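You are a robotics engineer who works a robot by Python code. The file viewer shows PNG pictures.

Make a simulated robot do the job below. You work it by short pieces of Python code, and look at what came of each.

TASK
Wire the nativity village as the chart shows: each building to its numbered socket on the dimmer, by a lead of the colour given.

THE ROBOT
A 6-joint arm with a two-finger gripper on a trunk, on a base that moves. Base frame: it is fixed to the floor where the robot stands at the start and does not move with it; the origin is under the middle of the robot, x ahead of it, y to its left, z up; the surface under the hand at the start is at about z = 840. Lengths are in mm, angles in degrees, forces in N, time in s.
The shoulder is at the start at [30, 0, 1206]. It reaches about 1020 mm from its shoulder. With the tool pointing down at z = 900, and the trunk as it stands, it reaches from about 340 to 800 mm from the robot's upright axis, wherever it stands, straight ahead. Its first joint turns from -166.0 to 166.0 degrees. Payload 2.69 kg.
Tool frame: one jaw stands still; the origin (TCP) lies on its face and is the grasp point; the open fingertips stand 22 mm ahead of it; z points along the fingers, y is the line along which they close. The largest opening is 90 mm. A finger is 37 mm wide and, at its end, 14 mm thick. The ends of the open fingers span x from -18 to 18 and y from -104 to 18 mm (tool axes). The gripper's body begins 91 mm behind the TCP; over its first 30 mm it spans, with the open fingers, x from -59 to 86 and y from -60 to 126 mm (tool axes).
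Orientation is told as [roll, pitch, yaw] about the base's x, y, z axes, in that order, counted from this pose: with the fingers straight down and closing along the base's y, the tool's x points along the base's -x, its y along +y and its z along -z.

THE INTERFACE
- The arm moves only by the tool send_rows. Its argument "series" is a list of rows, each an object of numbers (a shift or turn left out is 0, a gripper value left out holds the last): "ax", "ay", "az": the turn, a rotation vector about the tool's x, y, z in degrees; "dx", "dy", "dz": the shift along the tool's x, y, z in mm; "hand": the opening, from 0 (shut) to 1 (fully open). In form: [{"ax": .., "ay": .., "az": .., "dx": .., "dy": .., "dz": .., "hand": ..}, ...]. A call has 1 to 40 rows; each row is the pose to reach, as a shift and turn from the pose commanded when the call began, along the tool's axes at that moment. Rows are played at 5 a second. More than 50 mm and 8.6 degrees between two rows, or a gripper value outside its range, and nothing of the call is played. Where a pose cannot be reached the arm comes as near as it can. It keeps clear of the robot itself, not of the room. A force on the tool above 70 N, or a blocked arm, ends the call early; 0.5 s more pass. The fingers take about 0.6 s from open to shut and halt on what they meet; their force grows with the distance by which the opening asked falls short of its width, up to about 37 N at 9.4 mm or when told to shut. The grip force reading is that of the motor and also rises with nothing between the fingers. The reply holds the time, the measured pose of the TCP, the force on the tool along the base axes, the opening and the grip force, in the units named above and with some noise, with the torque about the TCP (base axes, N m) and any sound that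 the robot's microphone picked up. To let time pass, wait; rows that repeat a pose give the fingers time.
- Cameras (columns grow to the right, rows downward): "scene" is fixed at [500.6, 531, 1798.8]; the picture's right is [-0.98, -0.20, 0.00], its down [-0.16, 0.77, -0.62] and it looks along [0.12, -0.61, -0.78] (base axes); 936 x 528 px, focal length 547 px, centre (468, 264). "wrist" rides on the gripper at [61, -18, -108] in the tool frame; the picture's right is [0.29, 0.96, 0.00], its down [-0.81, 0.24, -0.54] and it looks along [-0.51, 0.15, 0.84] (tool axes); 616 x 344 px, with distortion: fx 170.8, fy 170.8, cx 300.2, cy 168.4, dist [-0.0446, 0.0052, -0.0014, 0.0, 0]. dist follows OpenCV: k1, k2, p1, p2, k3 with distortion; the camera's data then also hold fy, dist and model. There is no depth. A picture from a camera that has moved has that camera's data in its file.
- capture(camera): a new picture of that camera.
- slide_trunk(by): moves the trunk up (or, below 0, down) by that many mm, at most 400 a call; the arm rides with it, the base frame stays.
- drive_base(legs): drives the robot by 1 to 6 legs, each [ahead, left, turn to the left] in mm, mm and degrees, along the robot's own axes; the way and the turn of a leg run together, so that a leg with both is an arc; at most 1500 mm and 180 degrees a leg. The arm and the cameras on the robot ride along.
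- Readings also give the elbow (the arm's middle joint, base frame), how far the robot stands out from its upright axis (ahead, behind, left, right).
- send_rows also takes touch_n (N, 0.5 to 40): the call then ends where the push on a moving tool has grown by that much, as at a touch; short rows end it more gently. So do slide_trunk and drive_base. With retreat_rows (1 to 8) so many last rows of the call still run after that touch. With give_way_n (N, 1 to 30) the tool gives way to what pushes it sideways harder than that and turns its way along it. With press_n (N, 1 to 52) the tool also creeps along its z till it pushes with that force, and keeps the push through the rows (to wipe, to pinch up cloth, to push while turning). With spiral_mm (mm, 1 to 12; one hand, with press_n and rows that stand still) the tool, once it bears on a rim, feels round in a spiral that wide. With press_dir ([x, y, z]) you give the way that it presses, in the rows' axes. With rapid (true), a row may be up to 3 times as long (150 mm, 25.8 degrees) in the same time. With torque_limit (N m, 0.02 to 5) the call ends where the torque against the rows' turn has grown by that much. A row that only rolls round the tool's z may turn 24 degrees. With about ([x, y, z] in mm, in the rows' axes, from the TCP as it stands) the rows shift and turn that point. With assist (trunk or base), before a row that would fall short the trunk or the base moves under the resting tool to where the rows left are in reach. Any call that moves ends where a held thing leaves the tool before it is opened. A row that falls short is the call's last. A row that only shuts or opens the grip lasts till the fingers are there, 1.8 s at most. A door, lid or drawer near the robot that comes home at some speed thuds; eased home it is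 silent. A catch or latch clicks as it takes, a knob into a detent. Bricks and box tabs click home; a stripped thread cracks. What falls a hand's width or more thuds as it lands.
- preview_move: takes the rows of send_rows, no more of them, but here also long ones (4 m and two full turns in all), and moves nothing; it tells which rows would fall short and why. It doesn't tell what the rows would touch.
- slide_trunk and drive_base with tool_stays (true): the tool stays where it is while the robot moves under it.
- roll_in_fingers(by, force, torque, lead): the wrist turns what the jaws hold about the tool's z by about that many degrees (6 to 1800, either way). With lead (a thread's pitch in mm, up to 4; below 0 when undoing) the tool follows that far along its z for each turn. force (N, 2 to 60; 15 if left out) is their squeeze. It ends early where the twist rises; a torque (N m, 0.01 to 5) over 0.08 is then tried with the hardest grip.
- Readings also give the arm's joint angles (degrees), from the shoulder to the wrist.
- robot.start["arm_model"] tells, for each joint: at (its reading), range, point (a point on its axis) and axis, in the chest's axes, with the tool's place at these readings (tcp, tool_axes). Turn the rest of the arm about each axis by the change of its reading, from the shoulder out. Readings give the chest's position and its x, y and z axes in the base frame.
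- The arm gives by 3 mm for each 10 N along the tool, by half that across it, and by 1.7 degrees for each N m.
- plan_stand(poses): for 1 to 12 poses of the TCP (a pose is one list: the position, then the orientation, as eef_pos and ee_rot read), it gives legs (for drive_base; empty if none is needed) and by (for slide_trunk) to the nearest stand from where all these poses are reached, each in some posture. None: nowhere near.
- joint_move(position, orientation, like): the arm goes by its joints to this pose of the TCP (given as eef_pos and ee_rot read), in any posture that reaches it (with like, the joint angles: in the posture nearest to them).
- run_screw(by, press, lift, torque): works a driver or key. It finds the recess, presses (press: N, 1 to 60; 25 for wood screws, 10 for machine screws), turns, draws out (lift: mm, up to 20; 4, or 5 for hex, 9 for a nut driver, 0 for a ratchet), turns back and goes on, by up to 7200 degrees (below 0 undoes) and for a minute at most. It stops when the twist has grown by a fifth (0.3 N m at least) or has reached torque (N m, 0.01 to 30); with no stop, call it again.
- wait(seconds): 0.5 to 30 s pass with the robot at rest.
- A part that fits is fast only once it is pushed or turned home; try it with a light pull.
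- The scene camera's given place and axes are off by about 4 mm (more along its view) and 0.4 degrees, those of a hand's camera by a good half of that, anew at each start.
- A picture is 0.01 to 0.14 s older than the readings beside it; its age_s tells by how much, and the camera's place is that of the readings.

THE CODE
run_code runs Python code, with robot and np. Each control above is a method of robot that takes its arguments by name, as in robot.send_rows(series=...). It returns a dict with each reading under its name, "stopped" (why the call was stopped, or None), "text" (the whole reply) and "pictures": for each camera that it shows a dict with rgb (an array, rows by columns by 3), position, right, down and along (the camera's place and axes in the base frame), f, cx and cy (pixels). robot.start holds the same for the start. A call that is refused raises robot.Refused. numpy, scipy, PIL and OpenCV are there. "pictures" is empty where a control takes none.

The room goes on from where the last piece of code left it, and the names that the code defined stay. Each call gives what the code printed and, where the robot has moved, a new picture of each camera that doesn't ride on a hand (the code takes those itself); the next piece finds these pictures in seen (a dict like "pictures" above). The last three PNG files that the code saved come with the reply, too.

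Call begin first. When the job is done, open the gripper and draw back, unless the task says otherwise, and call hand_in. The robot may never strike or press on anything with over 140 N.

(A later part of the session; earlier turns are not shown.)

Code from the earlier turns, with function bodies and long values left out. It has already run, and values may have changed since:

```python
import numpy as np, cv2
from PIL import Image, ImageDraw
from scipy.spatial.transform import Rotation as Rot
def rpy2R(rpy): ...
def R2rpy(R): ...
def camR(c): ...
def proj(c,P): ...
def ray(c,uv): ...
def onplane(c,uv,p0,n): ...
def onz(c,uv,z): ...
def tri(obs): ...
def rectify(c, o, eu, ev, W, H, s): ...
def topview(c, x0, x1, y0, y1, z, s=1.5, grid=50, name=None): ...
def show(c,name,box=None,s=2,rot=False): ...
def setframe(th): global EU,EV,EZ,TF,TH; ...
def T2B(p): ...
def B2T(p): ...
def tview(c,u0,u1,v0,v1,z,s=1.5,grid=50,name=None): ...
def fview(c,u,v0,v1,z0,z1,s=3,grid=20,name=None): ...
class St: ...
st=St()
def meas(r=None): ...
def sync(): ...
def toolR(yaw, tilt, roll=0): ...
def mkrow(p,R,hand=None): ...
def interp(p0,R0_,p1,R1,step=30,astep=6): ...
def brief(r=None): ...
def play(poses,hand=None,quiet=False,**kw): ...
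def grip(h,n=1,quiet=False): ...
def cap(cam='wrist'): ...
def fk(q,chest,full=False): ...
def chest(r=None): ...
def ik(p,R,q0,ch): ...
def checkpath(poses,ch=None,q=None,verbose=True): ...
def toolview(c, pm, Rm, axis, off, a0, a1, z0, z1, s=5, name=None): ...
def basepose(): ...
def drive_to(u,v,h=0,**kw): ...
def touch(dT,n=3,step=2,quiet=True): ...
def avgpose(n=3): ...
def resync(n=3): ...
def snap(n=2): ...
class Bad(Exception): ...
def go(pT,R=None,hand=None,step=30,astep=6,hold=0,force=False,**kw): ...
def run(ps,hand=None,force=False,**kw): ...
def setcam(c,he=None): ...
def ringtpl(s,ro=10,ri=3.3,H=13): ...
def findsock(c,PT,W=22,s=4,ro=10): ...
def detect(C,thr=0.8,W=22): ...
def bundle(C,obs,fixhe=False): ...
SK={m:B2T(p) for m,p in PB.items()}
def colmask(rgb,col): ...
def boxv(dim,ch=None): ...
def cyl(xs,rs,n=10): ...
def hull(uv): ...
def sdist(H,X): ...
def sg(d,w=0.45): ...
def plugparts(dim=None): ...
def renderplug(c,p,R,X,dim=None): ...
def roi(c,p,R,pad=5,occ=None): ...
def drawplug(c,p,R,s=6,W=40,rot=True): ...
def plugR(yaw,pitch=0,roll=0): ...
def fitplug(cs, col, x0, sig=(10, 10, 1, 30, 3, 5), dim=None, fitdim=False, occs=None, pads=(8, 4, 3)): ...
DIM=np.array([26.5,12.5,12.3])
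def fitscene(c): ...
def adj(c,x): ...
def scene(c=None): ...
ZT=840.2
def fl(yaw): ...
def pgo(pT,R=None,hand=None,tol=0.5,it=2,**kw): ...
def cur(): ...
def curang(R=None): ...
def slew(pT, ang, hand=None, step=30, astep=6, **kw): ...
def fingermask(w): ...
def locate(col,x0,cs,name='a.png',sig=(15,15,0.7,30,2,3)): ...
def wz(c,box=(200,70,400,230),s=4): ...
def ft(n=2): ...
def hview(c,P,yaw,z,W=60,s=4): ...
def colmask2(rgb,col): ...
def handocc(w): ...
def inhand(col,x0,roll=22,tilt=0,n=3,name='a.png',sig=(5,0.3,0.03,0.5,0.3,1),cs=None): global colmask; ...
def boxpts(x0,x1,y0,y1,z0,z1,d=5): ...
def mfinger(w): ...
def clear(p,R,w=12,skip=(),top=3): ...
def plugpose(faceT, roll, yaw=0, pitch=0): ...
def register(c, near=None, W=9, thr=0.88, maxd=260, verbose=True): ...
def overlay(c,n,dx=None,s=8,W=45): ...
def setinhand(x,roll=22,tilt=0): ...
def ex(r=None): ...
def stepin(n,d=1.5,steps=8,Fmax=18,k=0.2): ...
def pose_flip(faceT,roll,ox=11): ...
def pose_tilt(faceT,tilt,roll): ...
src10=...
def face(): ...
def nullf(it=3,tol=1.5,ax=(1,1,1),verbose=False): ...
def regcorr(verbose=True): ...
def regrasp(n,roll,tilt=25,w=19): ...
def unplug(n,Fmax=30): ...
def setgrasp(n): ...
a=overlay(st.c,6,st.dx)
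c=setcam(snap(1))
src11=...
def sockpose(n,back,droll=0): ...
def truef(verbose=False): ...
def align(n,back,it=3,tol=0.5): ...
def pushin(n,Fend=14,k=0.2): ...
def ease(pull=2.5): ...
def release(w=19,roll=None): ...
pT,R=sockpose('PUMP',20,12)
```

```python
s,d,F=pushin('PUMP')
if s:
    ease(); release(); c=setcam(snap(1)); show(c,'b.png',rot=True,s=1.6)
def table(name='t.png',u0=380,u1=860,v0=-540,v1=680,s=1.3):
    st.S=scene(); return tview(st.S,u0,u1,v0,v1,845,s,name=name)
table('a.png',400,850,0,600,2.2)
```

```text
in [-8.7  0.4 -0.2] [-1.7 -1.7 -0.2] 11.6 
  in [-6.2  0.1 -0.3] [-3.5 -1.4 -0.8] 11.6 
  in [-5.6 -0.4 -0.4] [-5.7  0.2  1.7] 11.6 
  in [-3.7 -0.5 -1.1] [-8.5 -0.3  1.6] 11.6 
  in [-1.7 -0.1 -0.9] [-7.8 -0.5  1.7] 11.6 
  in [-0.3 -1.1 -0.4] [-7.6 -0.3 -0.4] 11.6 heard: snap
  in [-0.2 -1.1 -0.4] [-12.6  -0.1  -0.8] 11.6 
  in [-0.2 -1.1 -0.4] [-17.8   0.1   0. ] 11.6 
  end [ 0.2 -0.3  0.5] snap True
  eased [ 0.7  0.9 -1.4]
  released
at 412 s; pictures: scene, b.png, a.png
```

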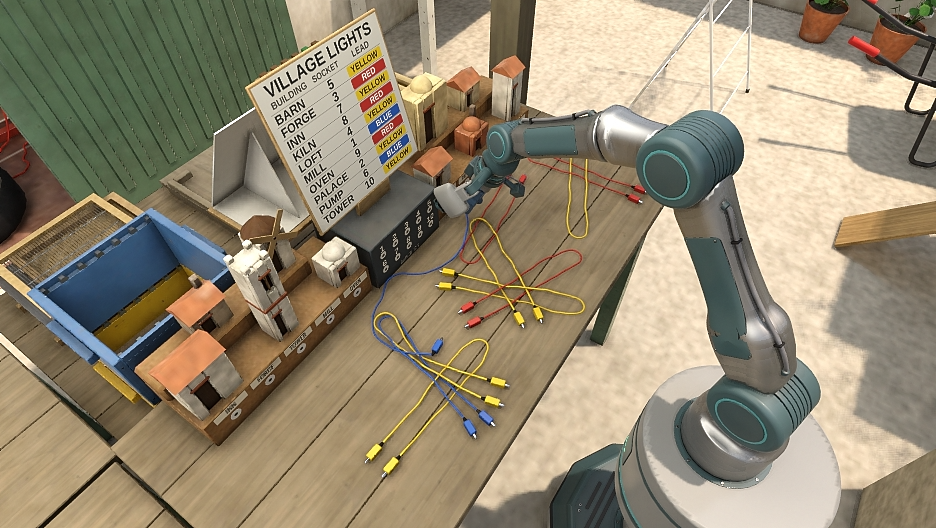

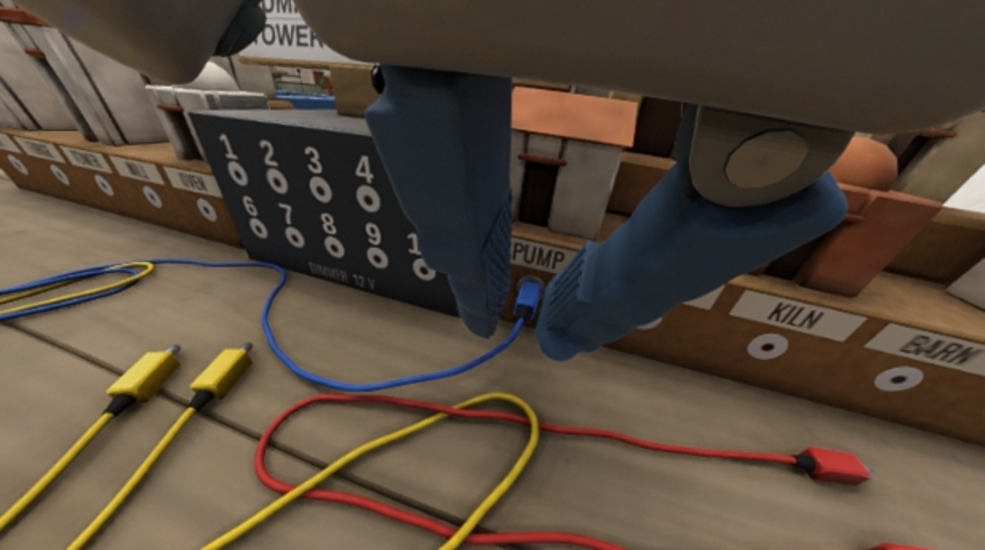

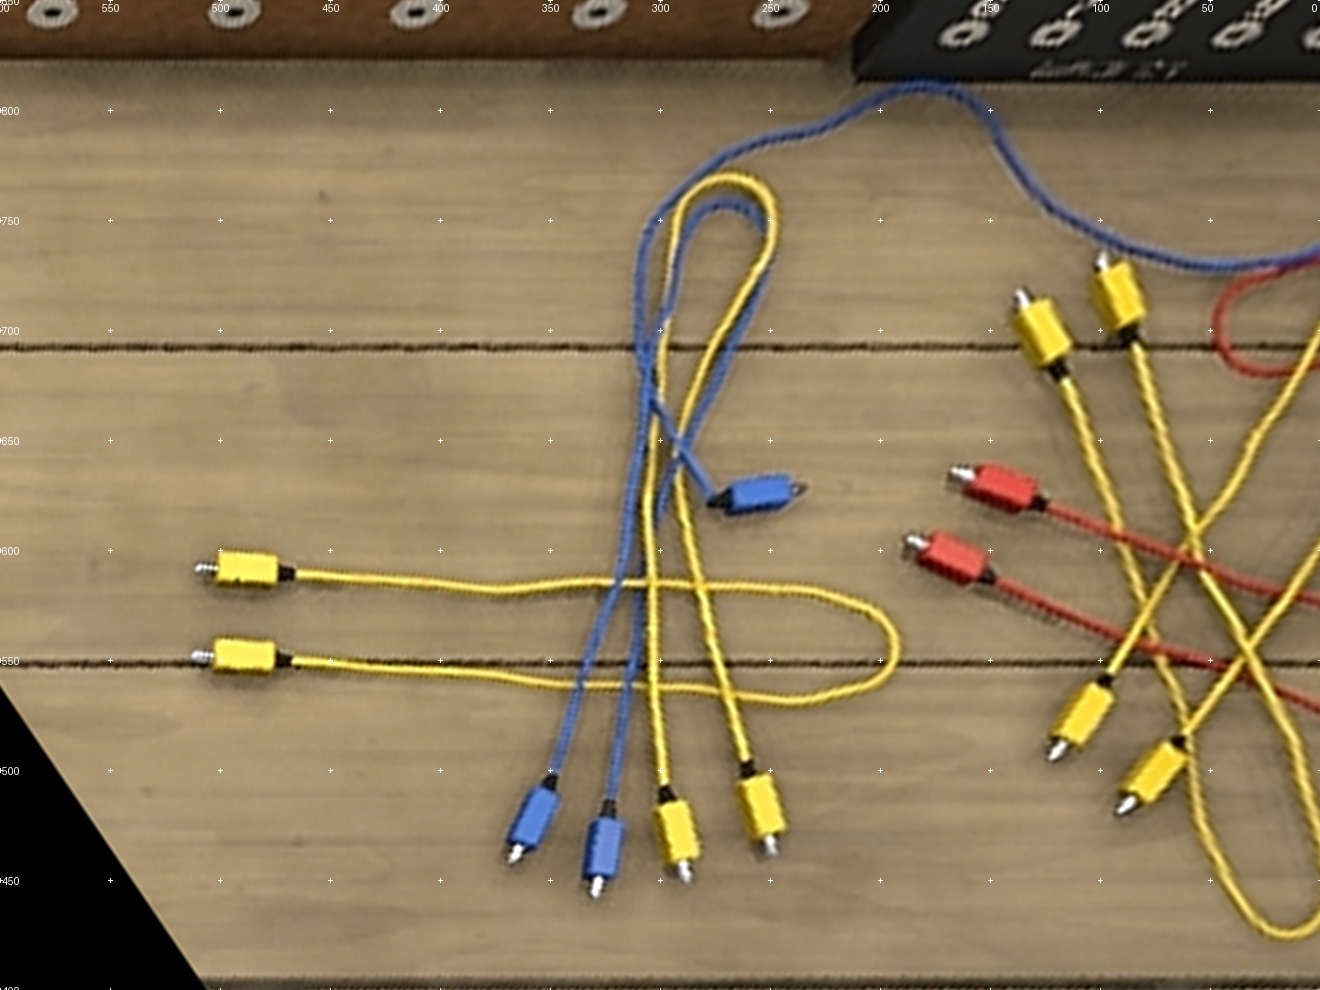

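```python
src12=r'''
PZ=846.6
def plain(c,box=(200,70,400,230),s=3): return wz(c,box,s)
def look(col,u,v,yaw,hyaw=None,back=35,roll=0,h=62):
    f,l=fl(yaw); hyaw=yaw if hyaw is None else hyaw
    if cur()[2]<905: go(np.r_[cur()[:2],910],quiet=True,step=10)
    slew(np.r_[u,v,PZ+h]+f*back+l*8,(hyaw,0,roll),hand=18/90,quiet=True)
    c=setcam(snap(2)); st.c1=c
    x,e=locate(col,[u,v,PZ,yaw,0,0],[c],sig=(15,15,0.01,30,.3,.6),name=None)
    st.img=[drawplug(c,T2B(x[:3]),plugR(*x[3:6]),4,50)]; Image.fromarray(st.img[0]).save('a.png')
    x[3]+=360*np.round((yaw-x[3])/360); st.x=x; st.col=col
    return x
def pick(x=None,col=None,ox=12,roll=22,w=17.5,hc=4.8,fz=3):
    x=st.x if x is None else x; col=col or st.col
    f,l=fl(x[3]); Pg=np.r_[x[:2],0]-f*ox+l*hc
    slew(Pg+[0,0,ZT+58],(x[3],0,roll),hand=w/90,quiet=True)
    go(Pg+[0,0,ZT+38],quiet=True,step=8)
    for i in range(2):
        c=setcam(snap(1)); x2,e=locate(col,np.r_[x[:2],PZ,x[3],0,0],[c],sig=(6,6,0.01,1,.1,.3),name=None)
        d=x2[:3]-B2T(c['tp']); print('  rel %.1f %.1f h %.1f'%(d@f,d@l,c['tp'][2]-ZT))
        corr=f*(d@f-ox)+l*(d@l+hc)
        if np.linalg.norm(corr)>6: Image.fromarray(drawplug(c,T2B(x2[:3]),plugR(*x2[3:6]),4,50)).save('a.png'); raise Bad('plug not where expected')
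        if abs(corr@l)<0.8 and abs(corr@f)<1.5: break
        go(cur()+corr,quiet=True)
    st.img.append(drawplug(c,T2B(x2[:3]),plugR(*x2[3:6]),4,50)); keep=cur()
    for i in range(3):
        r=touch([0,0,ZT+21-cur()[2]],fz+1.5*i,1.2); H=avgpose(1)[0][2]-ZT; F,T=ft(1); print('  down H %.1f'%H,np.round(F,1))
        st.p=T2B(np.r_[keep[:2],cur()[2]])
        if H<25.8: break
    else:
        st.img.append(cv2.resize(wz(setcam(snap(1)),(235,90,355,210),4),(400,400))); Image.fromarray(np.hstack(st.img)).save('a.png'); raise Bad('finger is on something')
    closeup(col,ox,roll)
def closeup(col,ox=12,roll=22):
    z0=meas()[0][2]; dz=np.clip(ZT+20.3-z0,-4.2,-2.0)
    go(cur()+[0,0,dz*0.7],hand=14/90,hold=1,quiet=True)
    go(cur()+[0,0,dz*0.3],hand=9/90,hold=1,quiet=True); F,T=ft(1)
    grip(0,2,True); F2,T=ft(1); H=meas()[0][2]-ZT
    print('  closed H %.1f open %.1f gf %.1f'%(H,st.r['opening'],st.r['finger_force']),np.round(F,1),np.round(F2,1))
    if not 9.5<st.r['opening']<15.5:
        st.img.append(cv2.resize(wz(setcam(snap(1)),(235,90,355,210),4),(400,400))); Image.fromarray(np.hstack(st.img)).save('a.png'); raise Bad('odd opening')
    go(cur()+[0,0,18],step=5,hold=1,quiet=True); print('  lifted open',st.r['opening'],ex())
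    xh=inhand(col,[ox-1.5,-3.0,-14.0,0,0,0],roll=roll,name='h.png',sig=(5,0.3,0.005,0.02,0.05,1)); st.Rg=toolR(0,0,roll); st.prol=roll
    st.img.append(np.array(Image.open('h.png').crop((0,0,576,576)).resize((400,400)))); Image.fromarray(np.hstack(st.img)).save('a.png')
def todimmer(n,roll=None,step=15,via=None):
    roll=(10 if n>5 else 18) if roll is None else roll
    pT,R=sockpose(n,20,roll-st.prol)
    zc=max(915,pT[2]+5)
    go(np.r_[cur()[:2],max(cur()[2],905)],quiet=True,step=10)
    for p,a in (via or []): slew(p,a,step=step,astep=5,quiet=True)
    slew([pT[0]-28,pT[1],zc],(0,0,roll),step=step,astep=5)
    go(pT,R,step=8,quiet=True); align(n,16); st.roll=roll-st.prol
    Image.fromarray(overlay(st.c,n,st.dx,s=5)).save('a.png')
'''
open('ops3.py','w').write(src12); exec(src12)
go(cur()+[-30,0,15],quiet=True)
look('B',626,254,-80); pick()
```

```text
plug [623.6 256.8 846.6 -82.2  -0.   -3.9] e 0.20
plug [624.2 256.7 846.6 -82.4   0.    0. ] e 0.17
  rel 10.1 -0.9 h 38.2
plug [625.  256.4 846.6 -82.2   0.   -0. ] e 0.12
  rel 12.0 -5.2 h 38.0
  down H 32.2 [-0.1  0.4  1.4]
  down H 32.6 [-0.8 -1.1  2.4]
  down H 31.2 [ 0.1 -0.   2.6]
Traceback (most recent call last):
  File "code40", line 57, in <module>
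    look('B',626,254,-80); pick()
                           ~~~~^^
Bad: finger is on something
at 430 s; pictures: scene, a.png
```

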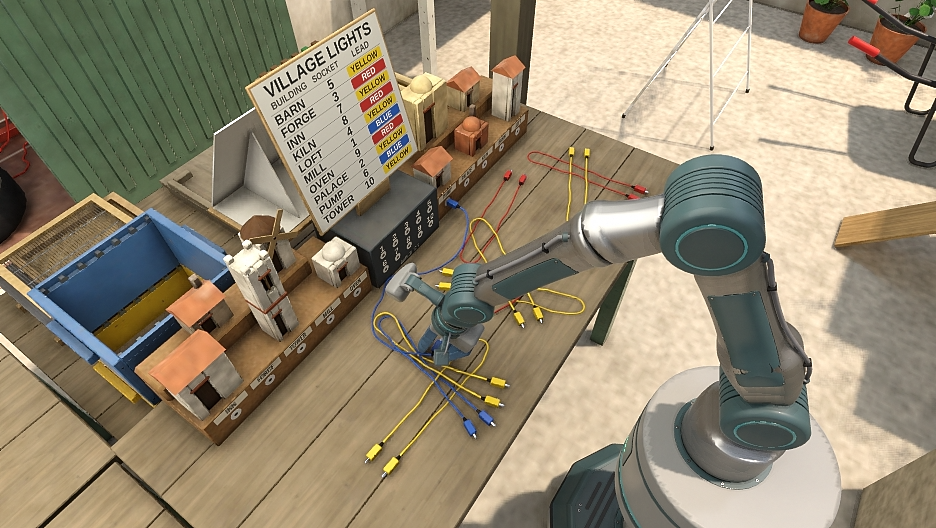

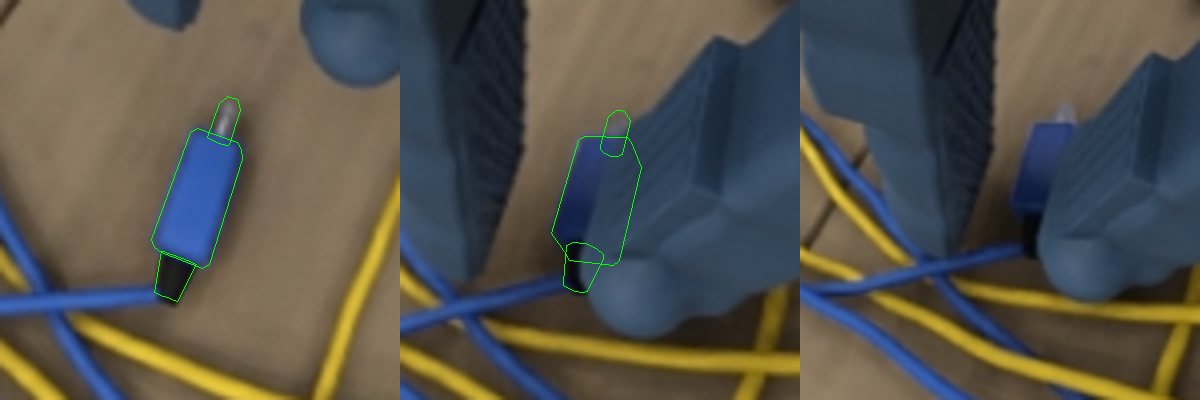

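```python
f,l=fl(st.x[3])
def where(n=6):
    F,T=ft(n); H=meas()[0][2]-ZT
    print('H %.1f F f,l,z %.1f %.1f %.1f'%(H,F@f,F@l,F[2]),'contact h %.0f ahead %.0f'%((T@f*1000-20*(F@l))/F[2],-(T@l*1000+20*(F@f))/F[2]),'open',st.r['opening'])
go(cur()+[0,0,-1.5],quiet=True); where()
c=setcam(snap(1)); x2,e=locate('B',st.x,[c],sig=(6,6,0.01,10,.1,10),name='a.png'); d=x2[:3]-B2T(c['tp']); print(d@f,d@l)
```

```text
H 29.3 F f,l,z 0.2 -0.1 4.0 contact h -12 ahead 4 open 16.6
plug [624.5 258.9 846.6 -81.7  -0.   -6.2] e 0.16
11.447482137306373 -5.737614305707716
at 434 s; pictures: scene, a.png
```

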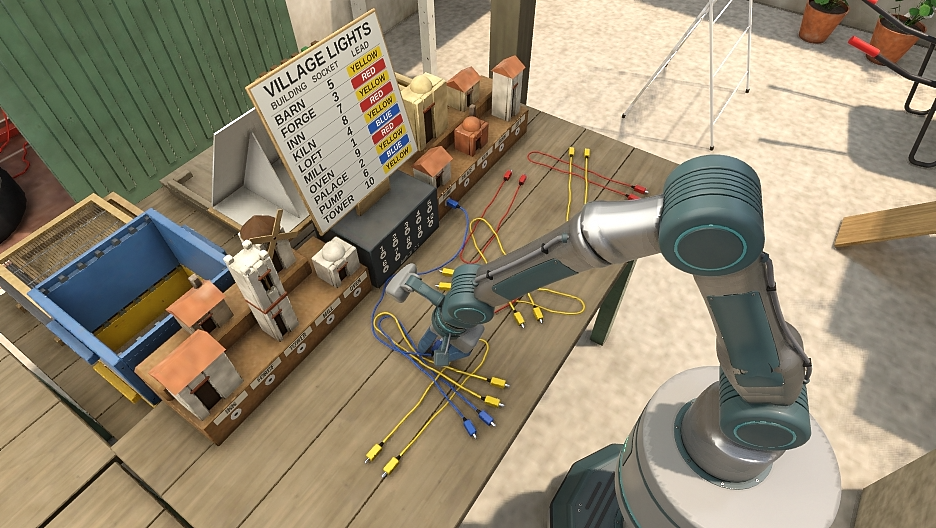

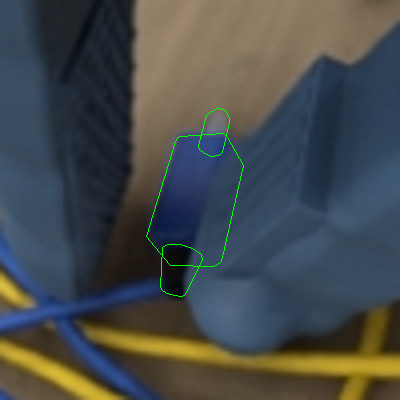

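```python
go(cur()+[0,0,9],quiet=True,hand=21/90,hold=1)
src12=src12.replace("w=17.5,hc=4.8","w=19.5,hc=3.8").replace("if H<25.8: break","if H<26.8: break").replace("-4.2,-2.0","-5.5,-2.5").replace("hand=18/90","hand=24/90")
open('ops3.py','w').write(src12); exec(src12)
st.img=st.img[:1]; pick()
```

```text
plug [625.1 257.  846.6 -82.4   0.    0. ] e 0.21
  rel 10.1 0.4 h 37.5
plug [624.7 258.1 846.6 -82.6   0.    0. ] e 0.15
  rel 11.7 -3.4 h 37.8
  down H 25.2 [-0.1 -0.4  1.6]
  closed H 21.8 open 12.3 gf 35.8 [-3.2 -1.5  8. ] [-1.1 -0.4  8.4]
  lifted open 12.0 
in hand [  9.6  -0.3 -14.    0.    0.    0.3] e 0.31
at 447 s; pictures: scene, h.png, a.png
```

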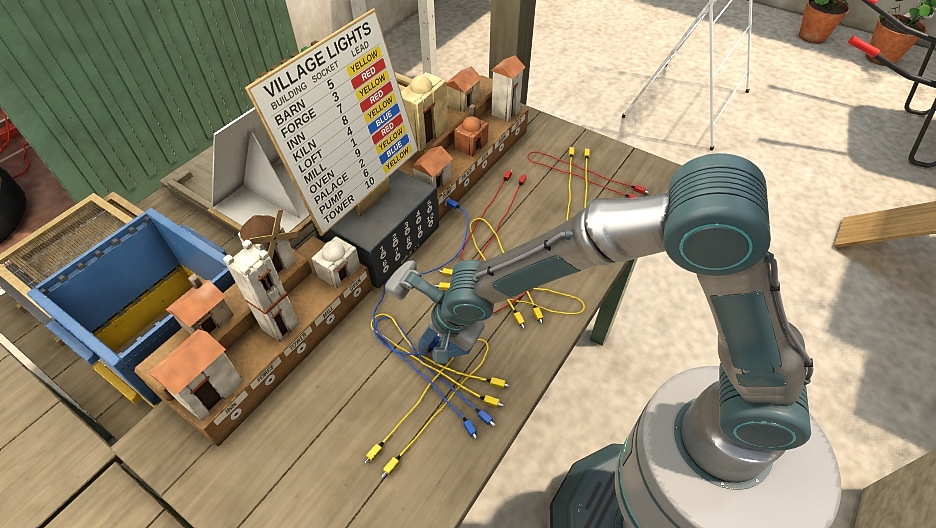

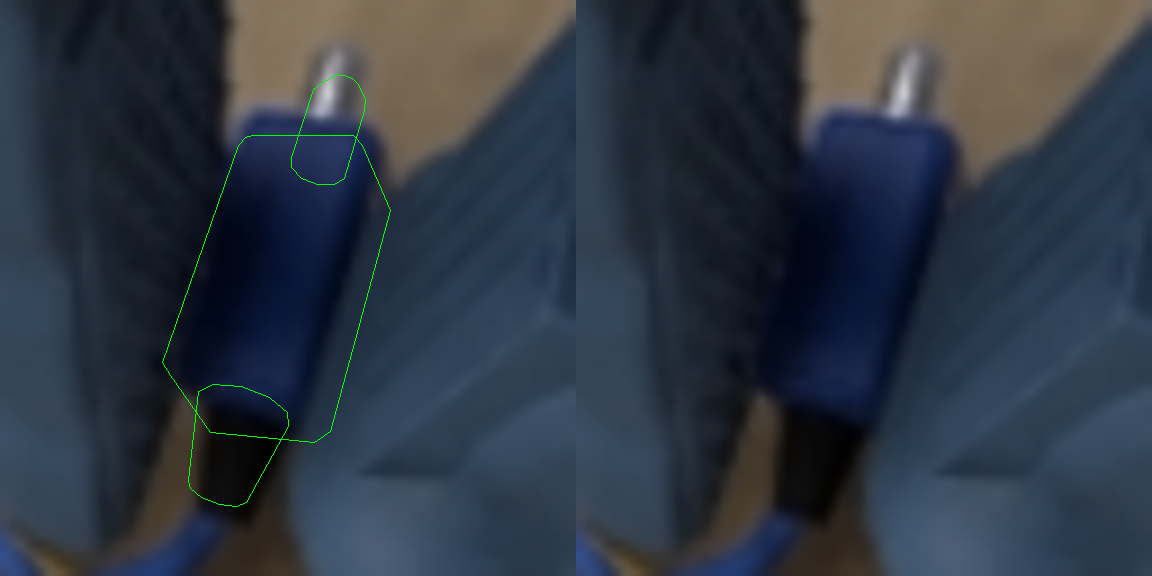

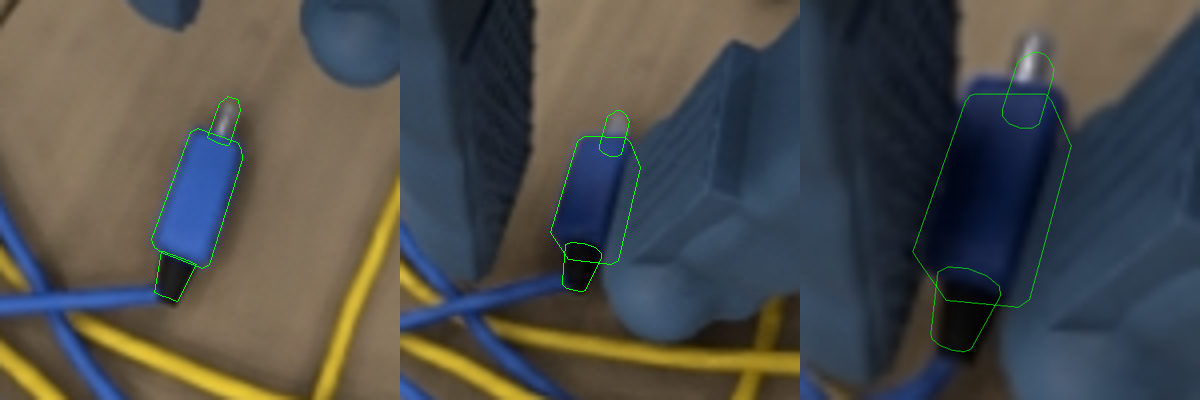

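```python
cs=[robot.capture(camera='wrist')['pictures']['wrist'] for i in range(4)]
ims=[]
for x0 in ([11,-2,-14,0,0,20],[10,-2,-12,0,15,0],[10,-2,-12,0,15,20]):
    inhand('B',x0,sig=(5,1,1,0.05,20,20),cs=cs,name='h.png'); ims.append(np.array(Image.open('h.png').crop((0,0,576,576))))
Image.fromarray(np.hstack(ims)).save('h.png')
```

```text
in hand [  7.8  -1.5 -11.1  -0.   13.1  14.4] e 0.20
in hand [  7.7  -1.6 -11.   -0.   13.   14.4] e 0.19
in hand [  7.7  -1.6 -11.   -0.   13.1  14.4] e 0.19
at 447 s; pictures: h.png
```

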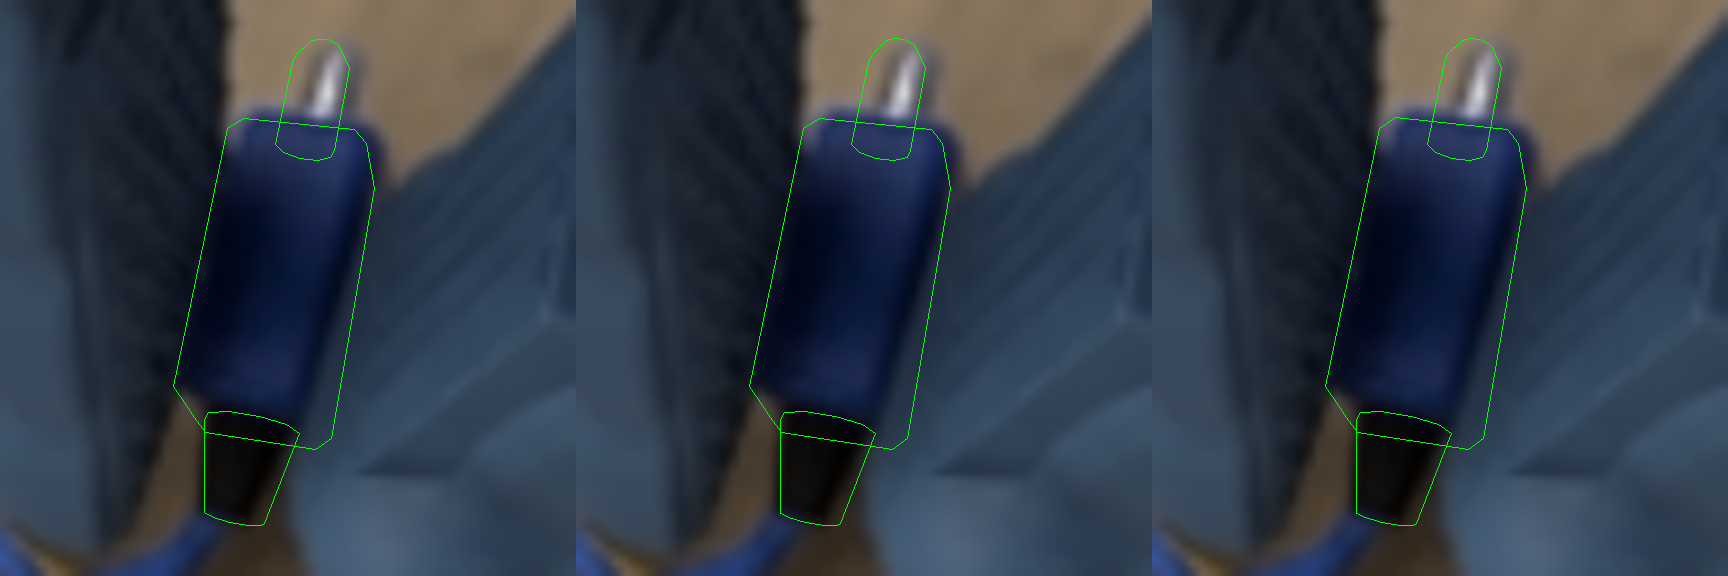

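```python
src13=r'''
def setdown(u,v,yaw,roll=22,ox=11,step=12,z=None):
    f,l=fl(yaw); Pg=np.array([u,v,0.])-f*ox+l*3
    slew(Pg+[0,0,cur()[2] if z is None else z],(yaw,0,roll),step=step,astep=5,quiet=True)
    go(Pg+[0,0,ZT+34],quiet=True,step=8)
    r=touch([0,0,-13],2.5,1.2); print('  set down H %.1f'%(meas()[0][2]-ZT),r['stopped'] is not None)
    go(cur()+[0,0,1.5],quiet=True); grip(15/90,2,True)
    go(cur()+[0,0,3.5]+l*1.0,quiet=True,hand=20/90,hold=1)
    go(cur()+[0,0,35],quiet=True,step=8)
'''
open('ops4.py','w').write(src13); exec(src13)
go(cur()+[0,0,10],quiet=True)
setdown(665,200,-80)
look('B',665,200,-80); a=st.img[0]
Image.fromarray(np.hstack([a,cv2.resize(wz(st.c1,(180,10,420,250),2),(400,400))])).save('a.png')
```

```text
set down H 21.8 True
plug [662.5 200.9 846.6 -82.4  -0.   -5.7] e 0.25
at 461 s; pictures: scene, a.png
```

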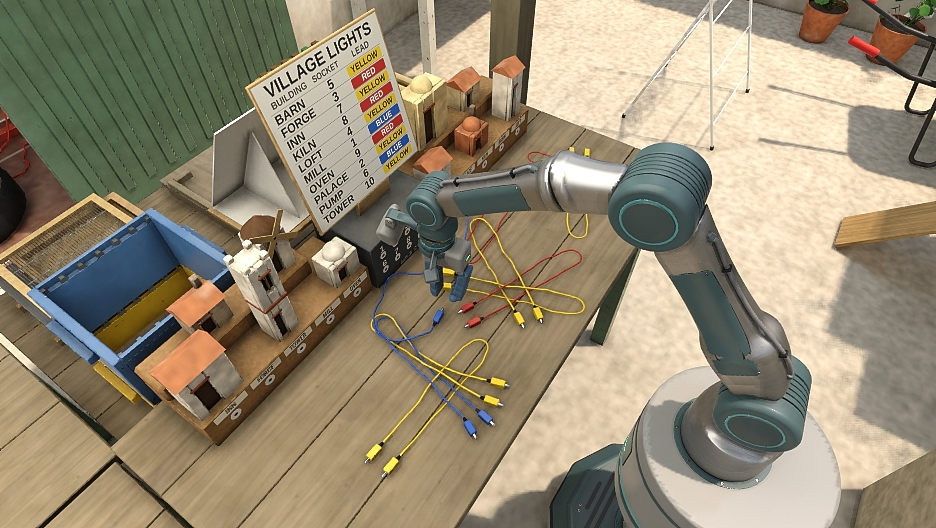

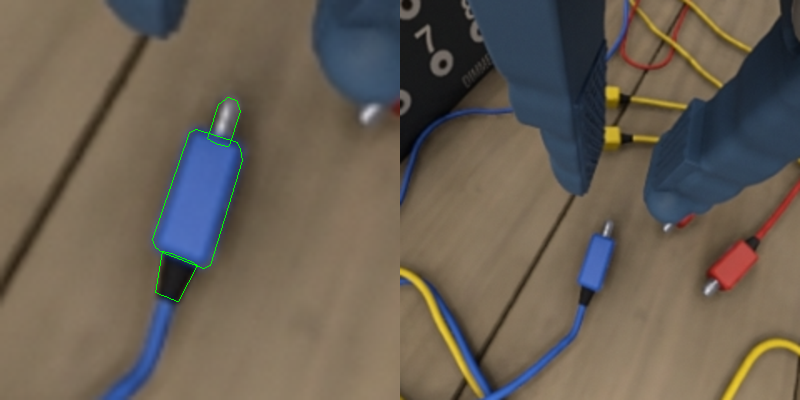

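```python
pick()
inhand('B',st.xh,sig=(5,1,1,0.05,20,20),name='h.png')
```

```text
plug [664.1 199.3 846.6 -81.9   0.    0. ] e 0.26
  rel 13.6 -0.8 h 38.9
plug [665.5 198.  846.6 -78.6   0.    0. ] e 0.26
  rel 13.6 -3.6 h 39.1
  down H 24.0 [0.1 0.8 1.5]
  closed H 21.2 open 11.9 gf 36.7 [-0.6  0.4  2.7] [0.2 0.4 1.5]
  lifted open 11.9 
in hand [  7.9  -1.9 -14.   -0.   -0.   -0.1] e 0.22
in hand [  7.2  -2.1 -13.   -0.   -3.1   0. ] e 0.19
at 476 s; pictures: scene, a.png, h.png
```

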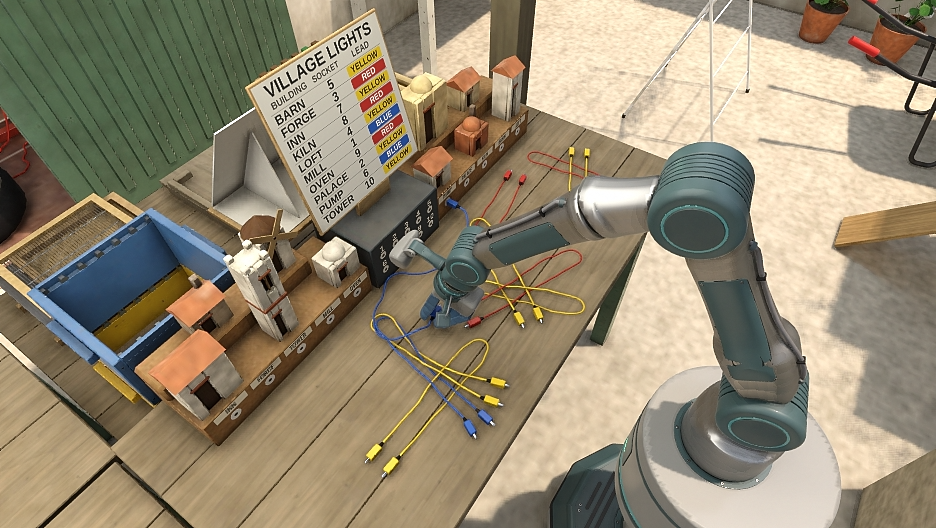

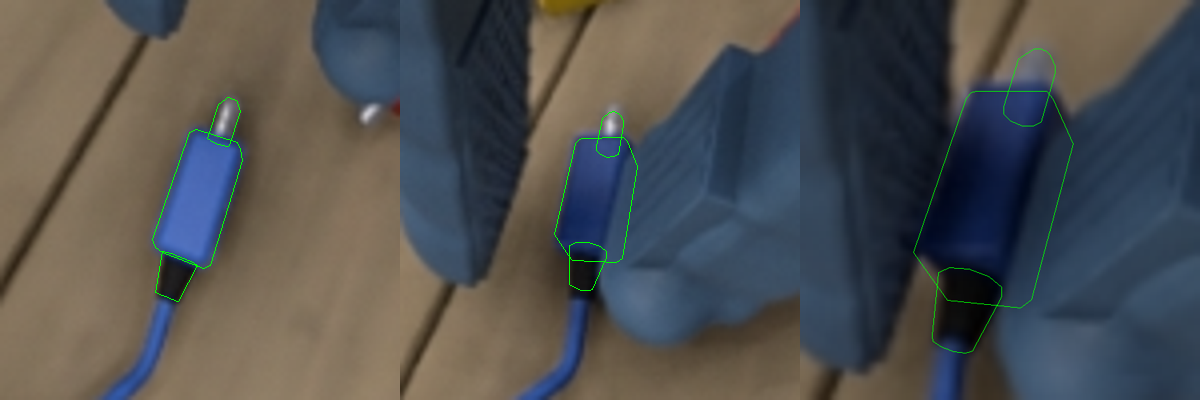

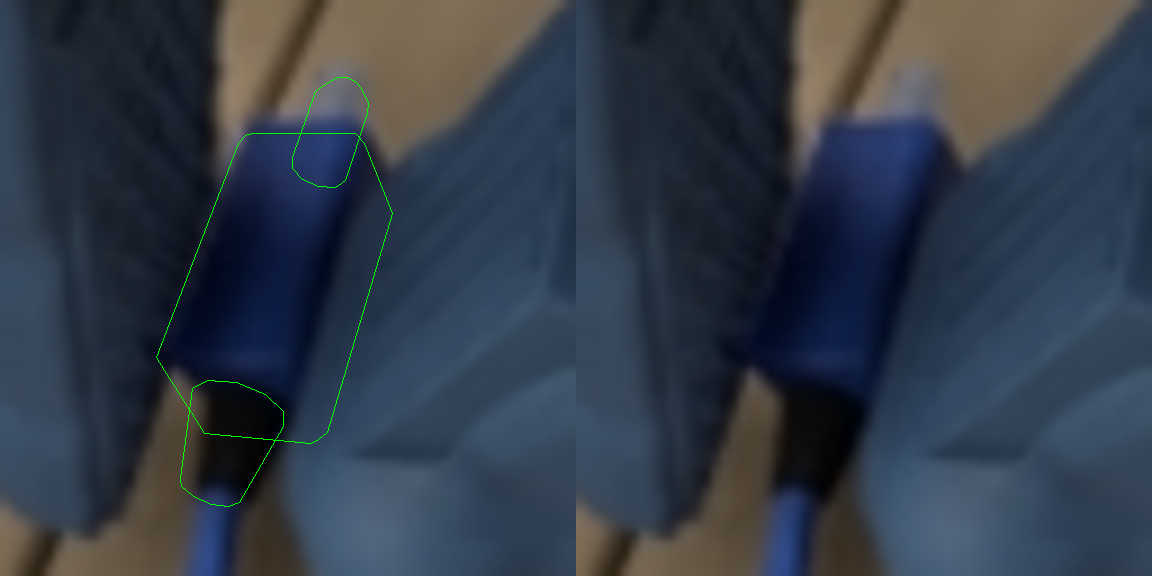

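```python
setinhand([10.3,-2.7,-14,0,0,0])
todimmer(6); s,d,F=pushin(6)
if s:
    ease(); release(); slew([740,175,920],(0,20,5)); c=setcam(snap(1)); show(c,'b.png',rot=True,s=1.6)
```

```text
t481 T [744.2 186.9 916.7] yaw -0.3 tilt -0.2 roll 10.1 F [-0.6 -0.6 -0.6] open 11.9 gf 37.2 q [-4, 41, 0, 74, 11, 66, -1] 
   >> joints allow a turn about the tool's z of: [170.0, -170.0]
  align [-4.4 -0.8  0.1] 7
  align [-0.  -0.1 -0.7] 7
  align [-0.   0.1  0.5] 7
  in [-7.9  1.1  0.5] [-2.7 -0.8 -0.8] 11.9 
  in [-5.3 -0.7 -0.2] [-5.3 -2.4 -1.5] 11.9 
  in [-4.6  1.   0.4] [-6.6 -2.  -1.2] 11.9 
  in [-2.5 -0.1 -0.3] [-9.1 -1.1  0.6] 11.9 
  in [-0.9 -0.8  0.5] [-7.2 -1.1  1.1] 11.9 
  in [ 0.8 -0.1  2. ] [-8.5 -0.3 -0.8] 11.9 heard: snap
  in [ 0.8 -0.1  1.9] [-14.4  -1.4   0.8] 11.9 
  end [ 0.9 -0.5 -0.7] snap True
  eased [-1.4  0.7 -1.5]
  released 
t507 T [739.3 175.  920.4] yaw -0.2 tilt 20.1 roll 5.0 F [-0.1 -0.4  0.3] open 19.4 gf 0.1 q [-5, 30, 0, 94, 5, 36, 2] 
   >> joints allow a turn about the tool's z of: [170.0, -170.0]
at 507 s; pictures: scene, a.png, b.png
```

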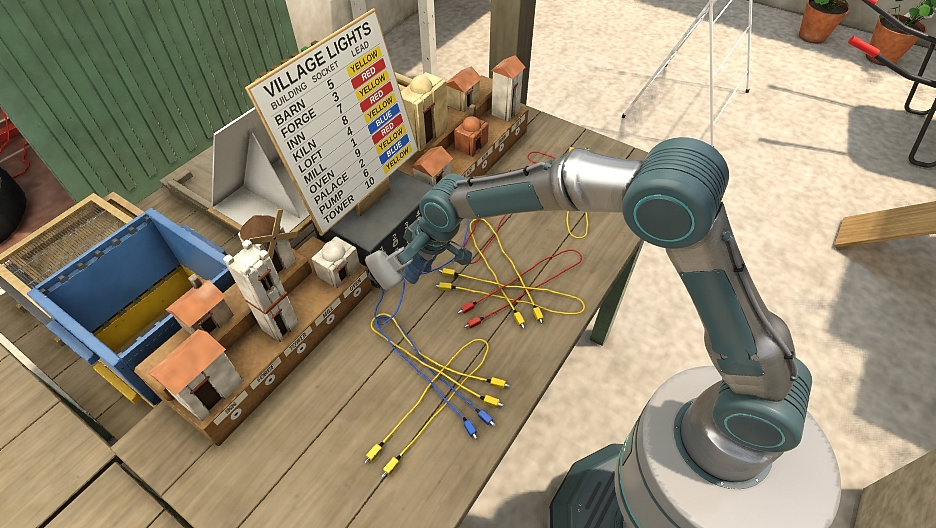

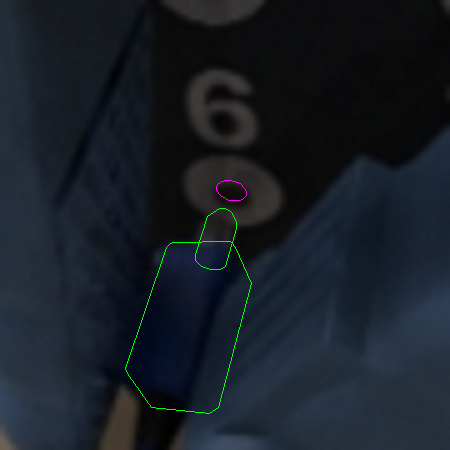

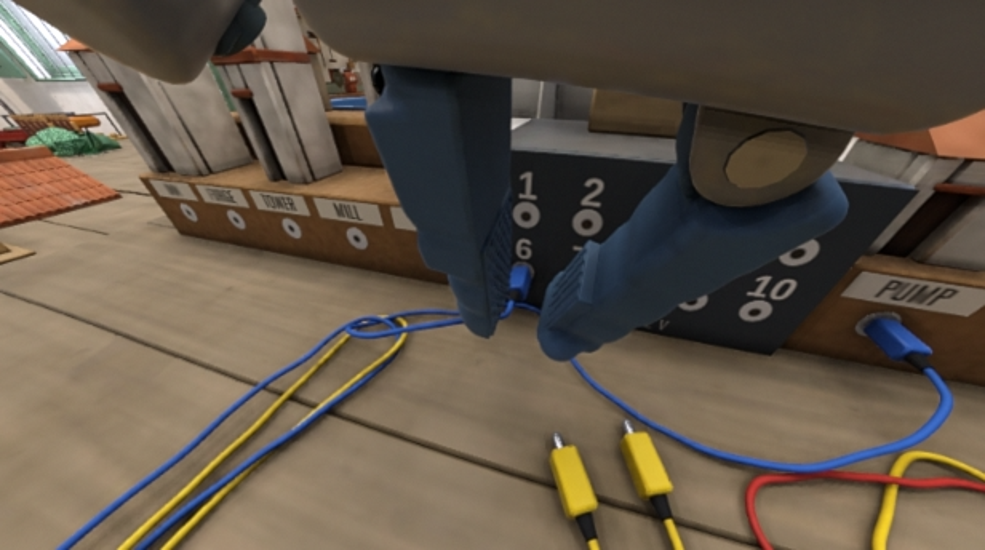

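```python
slew([620,200,960],(0,10,0),quiet=True)
drive_to(60,250,0); resync(1)
slew([560,290,930],(90,0,0),quiet=True)
x=look('Y',472,291,190)
table('b.png',400,850,0,600,1.8)
```

```text
t510 T [621.4 341.8 960.2] yaw -0.1 tilt 10.1 roll 0.0 F [0.1 0.2 0.4] open 19.4 gf 0.0 q [-11, 17, 0, 105, -2, 48, 12] 
base [ 60.8 249.8] -0.16 [150.2, 207.0, -22.9] chest z 989.2
Traceback (most recent call last):
  File "code47", line 4, in <module>
    x=look('Y',472,291,190)
  File "code14", line 11, in run
    raise Bad('path err %.1f margins %s end %s maxstep %.0f'%(e,np.round(m),np.round(Q[-1]),np.abs(np.diff(Q,axis=0)).max()))
Bad: path err 0.0 margins [159.  88.  14. 164.  63. -13.] end [  -5.    4.    0.  133.    0.   43. -185.] maxstep 6
at 514 s; pictures: scene
```

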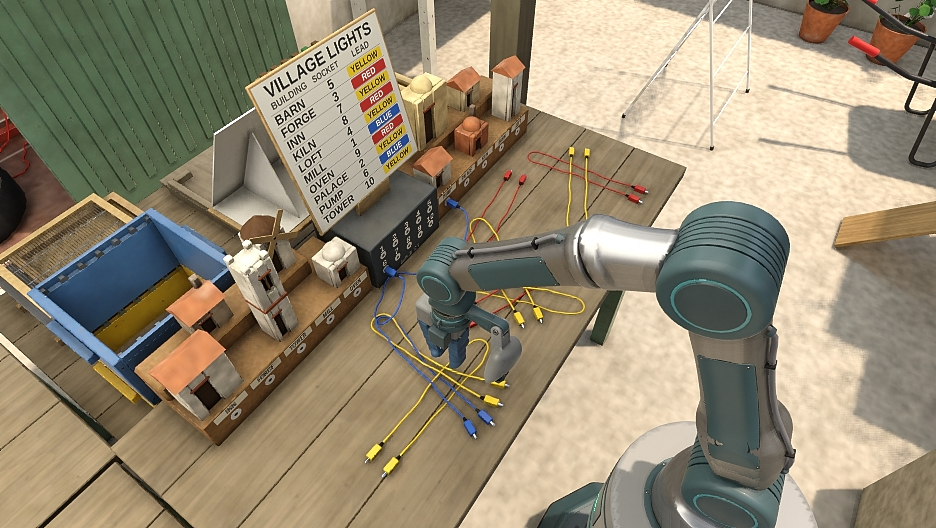

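```python
x=look('Y',472,291,190,hyaw=165)
Image.fromarray(np.hstack([st.img[0],cv2.resize(wz(st.c1,(180,10,420,250),2),(400,400))])).save('a.png')
f,l=fl(x[3]); Q,e,m=checkpath(interp(st.p,st.R,T2B(np.r_[x[:2],862]-f*12+l*4),toolR(x[3],0,22)))
```

```text
plug [472.3 293.4 846.6 193.2   0.    9.4] e 0.32
path: err 0.0 margins [145.  90.  15. 131.  72.  14.] end [ -19.   16.    0.  129.  -33.   42. -148.] maxstep 6.0
at 518 s; pictures: scene, a.png
```

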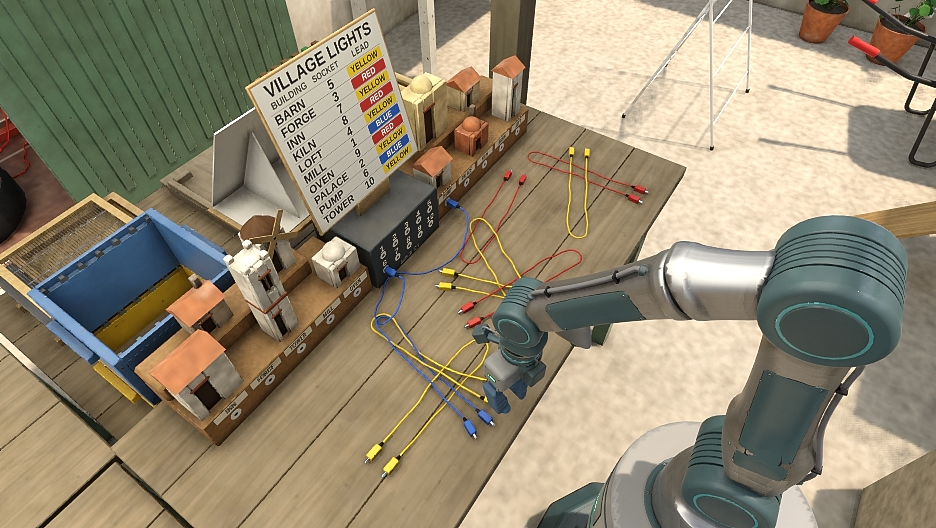

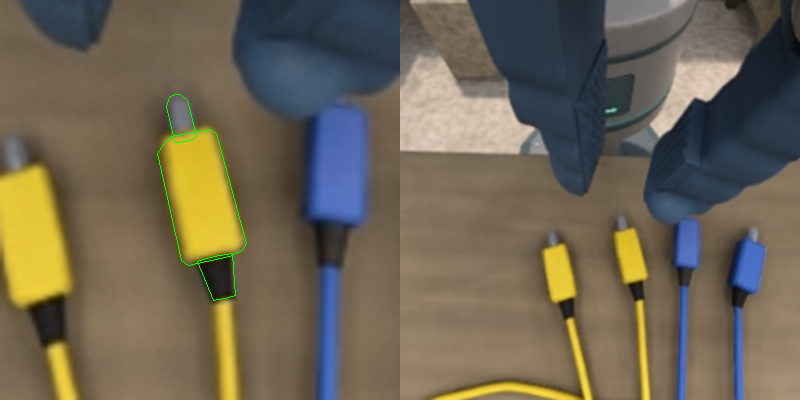

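```python
pick(w=18.5,hc=3.3,ox=12.5)
inhand('Y',st.xh,sig=(5,1,1,0.05,20,20),name='h.png')
```

```text
plug [472.9 294.9 846.6 188.5   0.    0. ] e 0.16
  rel 9.7 -3.7 h 37.9
plug [472.7 293.8 846.6 189.5   0.    0. ] e 0.14
  rel 12.8 -3.1 h 37.6
  down H 36.3 [-0.1 -0.2  1. ]
  down H 35.8 [0.4 0.6 1. ]
  down H 36.8 [-0.7  0.7  1.7]
Traceback (most recent call last):
  File "code49", line 1, in <module>
    pick(w=18.5,hc=3.3,ox=12.5)
    ~~~~^^^^^^^^^^^^^^^^^^^^^^^
Bad: finger is on something
at 530 s; pictures: scene, a.png
```

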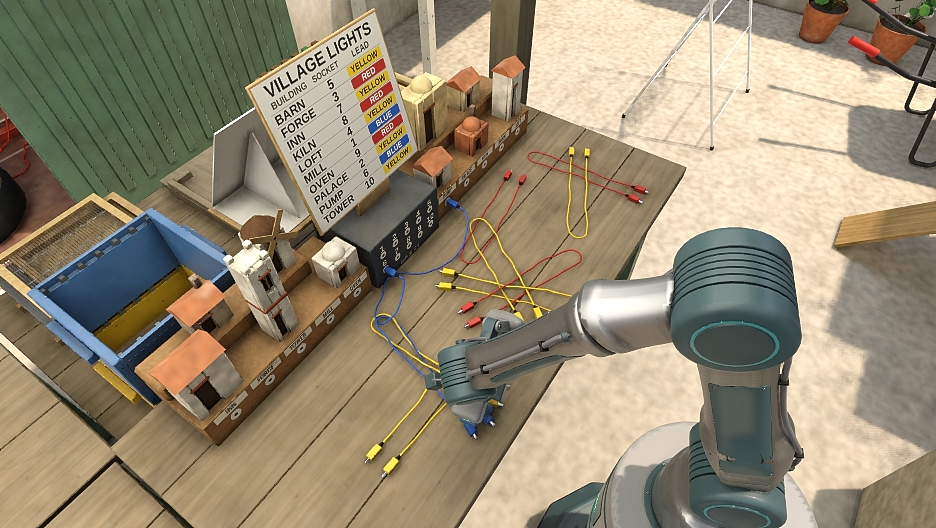

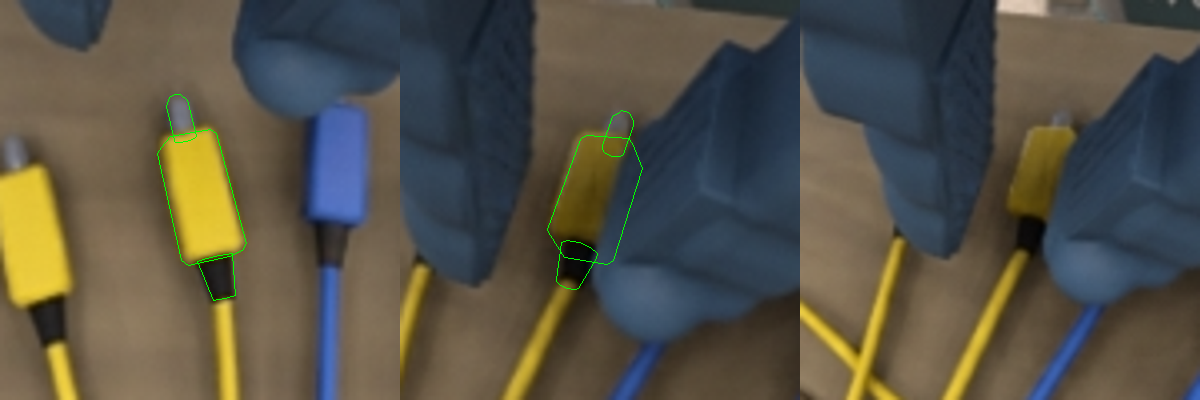

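```python
go(cur()+[0,0,25],quiet=True,step=8)
x=look('Y',484,255,190,hyaw=165); x[3]-=2.5
pick(x,w=18.5,hc=3.0,ox=12.5)
inhand('Y',st.xh,sig=(5,1,1,0.05,20,20),name='h.png')
```

```text
plug [480.5 256.3 846.6 198.    0.    9.2] e 0.33
plug [482.1 256.4 846.6 194.9   0.   -0. ] e 0.11
  rel 8.8 -2.2 h 38.9
plug [481.9 256.5 846.6 194.9   0.    0. ] e 0.11
  rel 12.2 -2.9 h 39.0
  down H 28.3 [ 0.5 -0.6  0.8]
  down H 27.7 [-0.2  0.1  0.2]
  down H 23.6 [0.2 0.2 1.3]
  closed H 21.0 open 12.3 gf 33.5 [-0.2  0.6  3.7] [-0.4  0.1  4.1]
  lifted open 12.3 
in hand [ 13.2  -2.7 -14.   -0.    0.   -0.1] e 0.20
in hand [ 13.3  -2.7 -14.   -0.    0.7   0.1] e 0.20
at 553 s; pictures: scene, a.png, h.png
```

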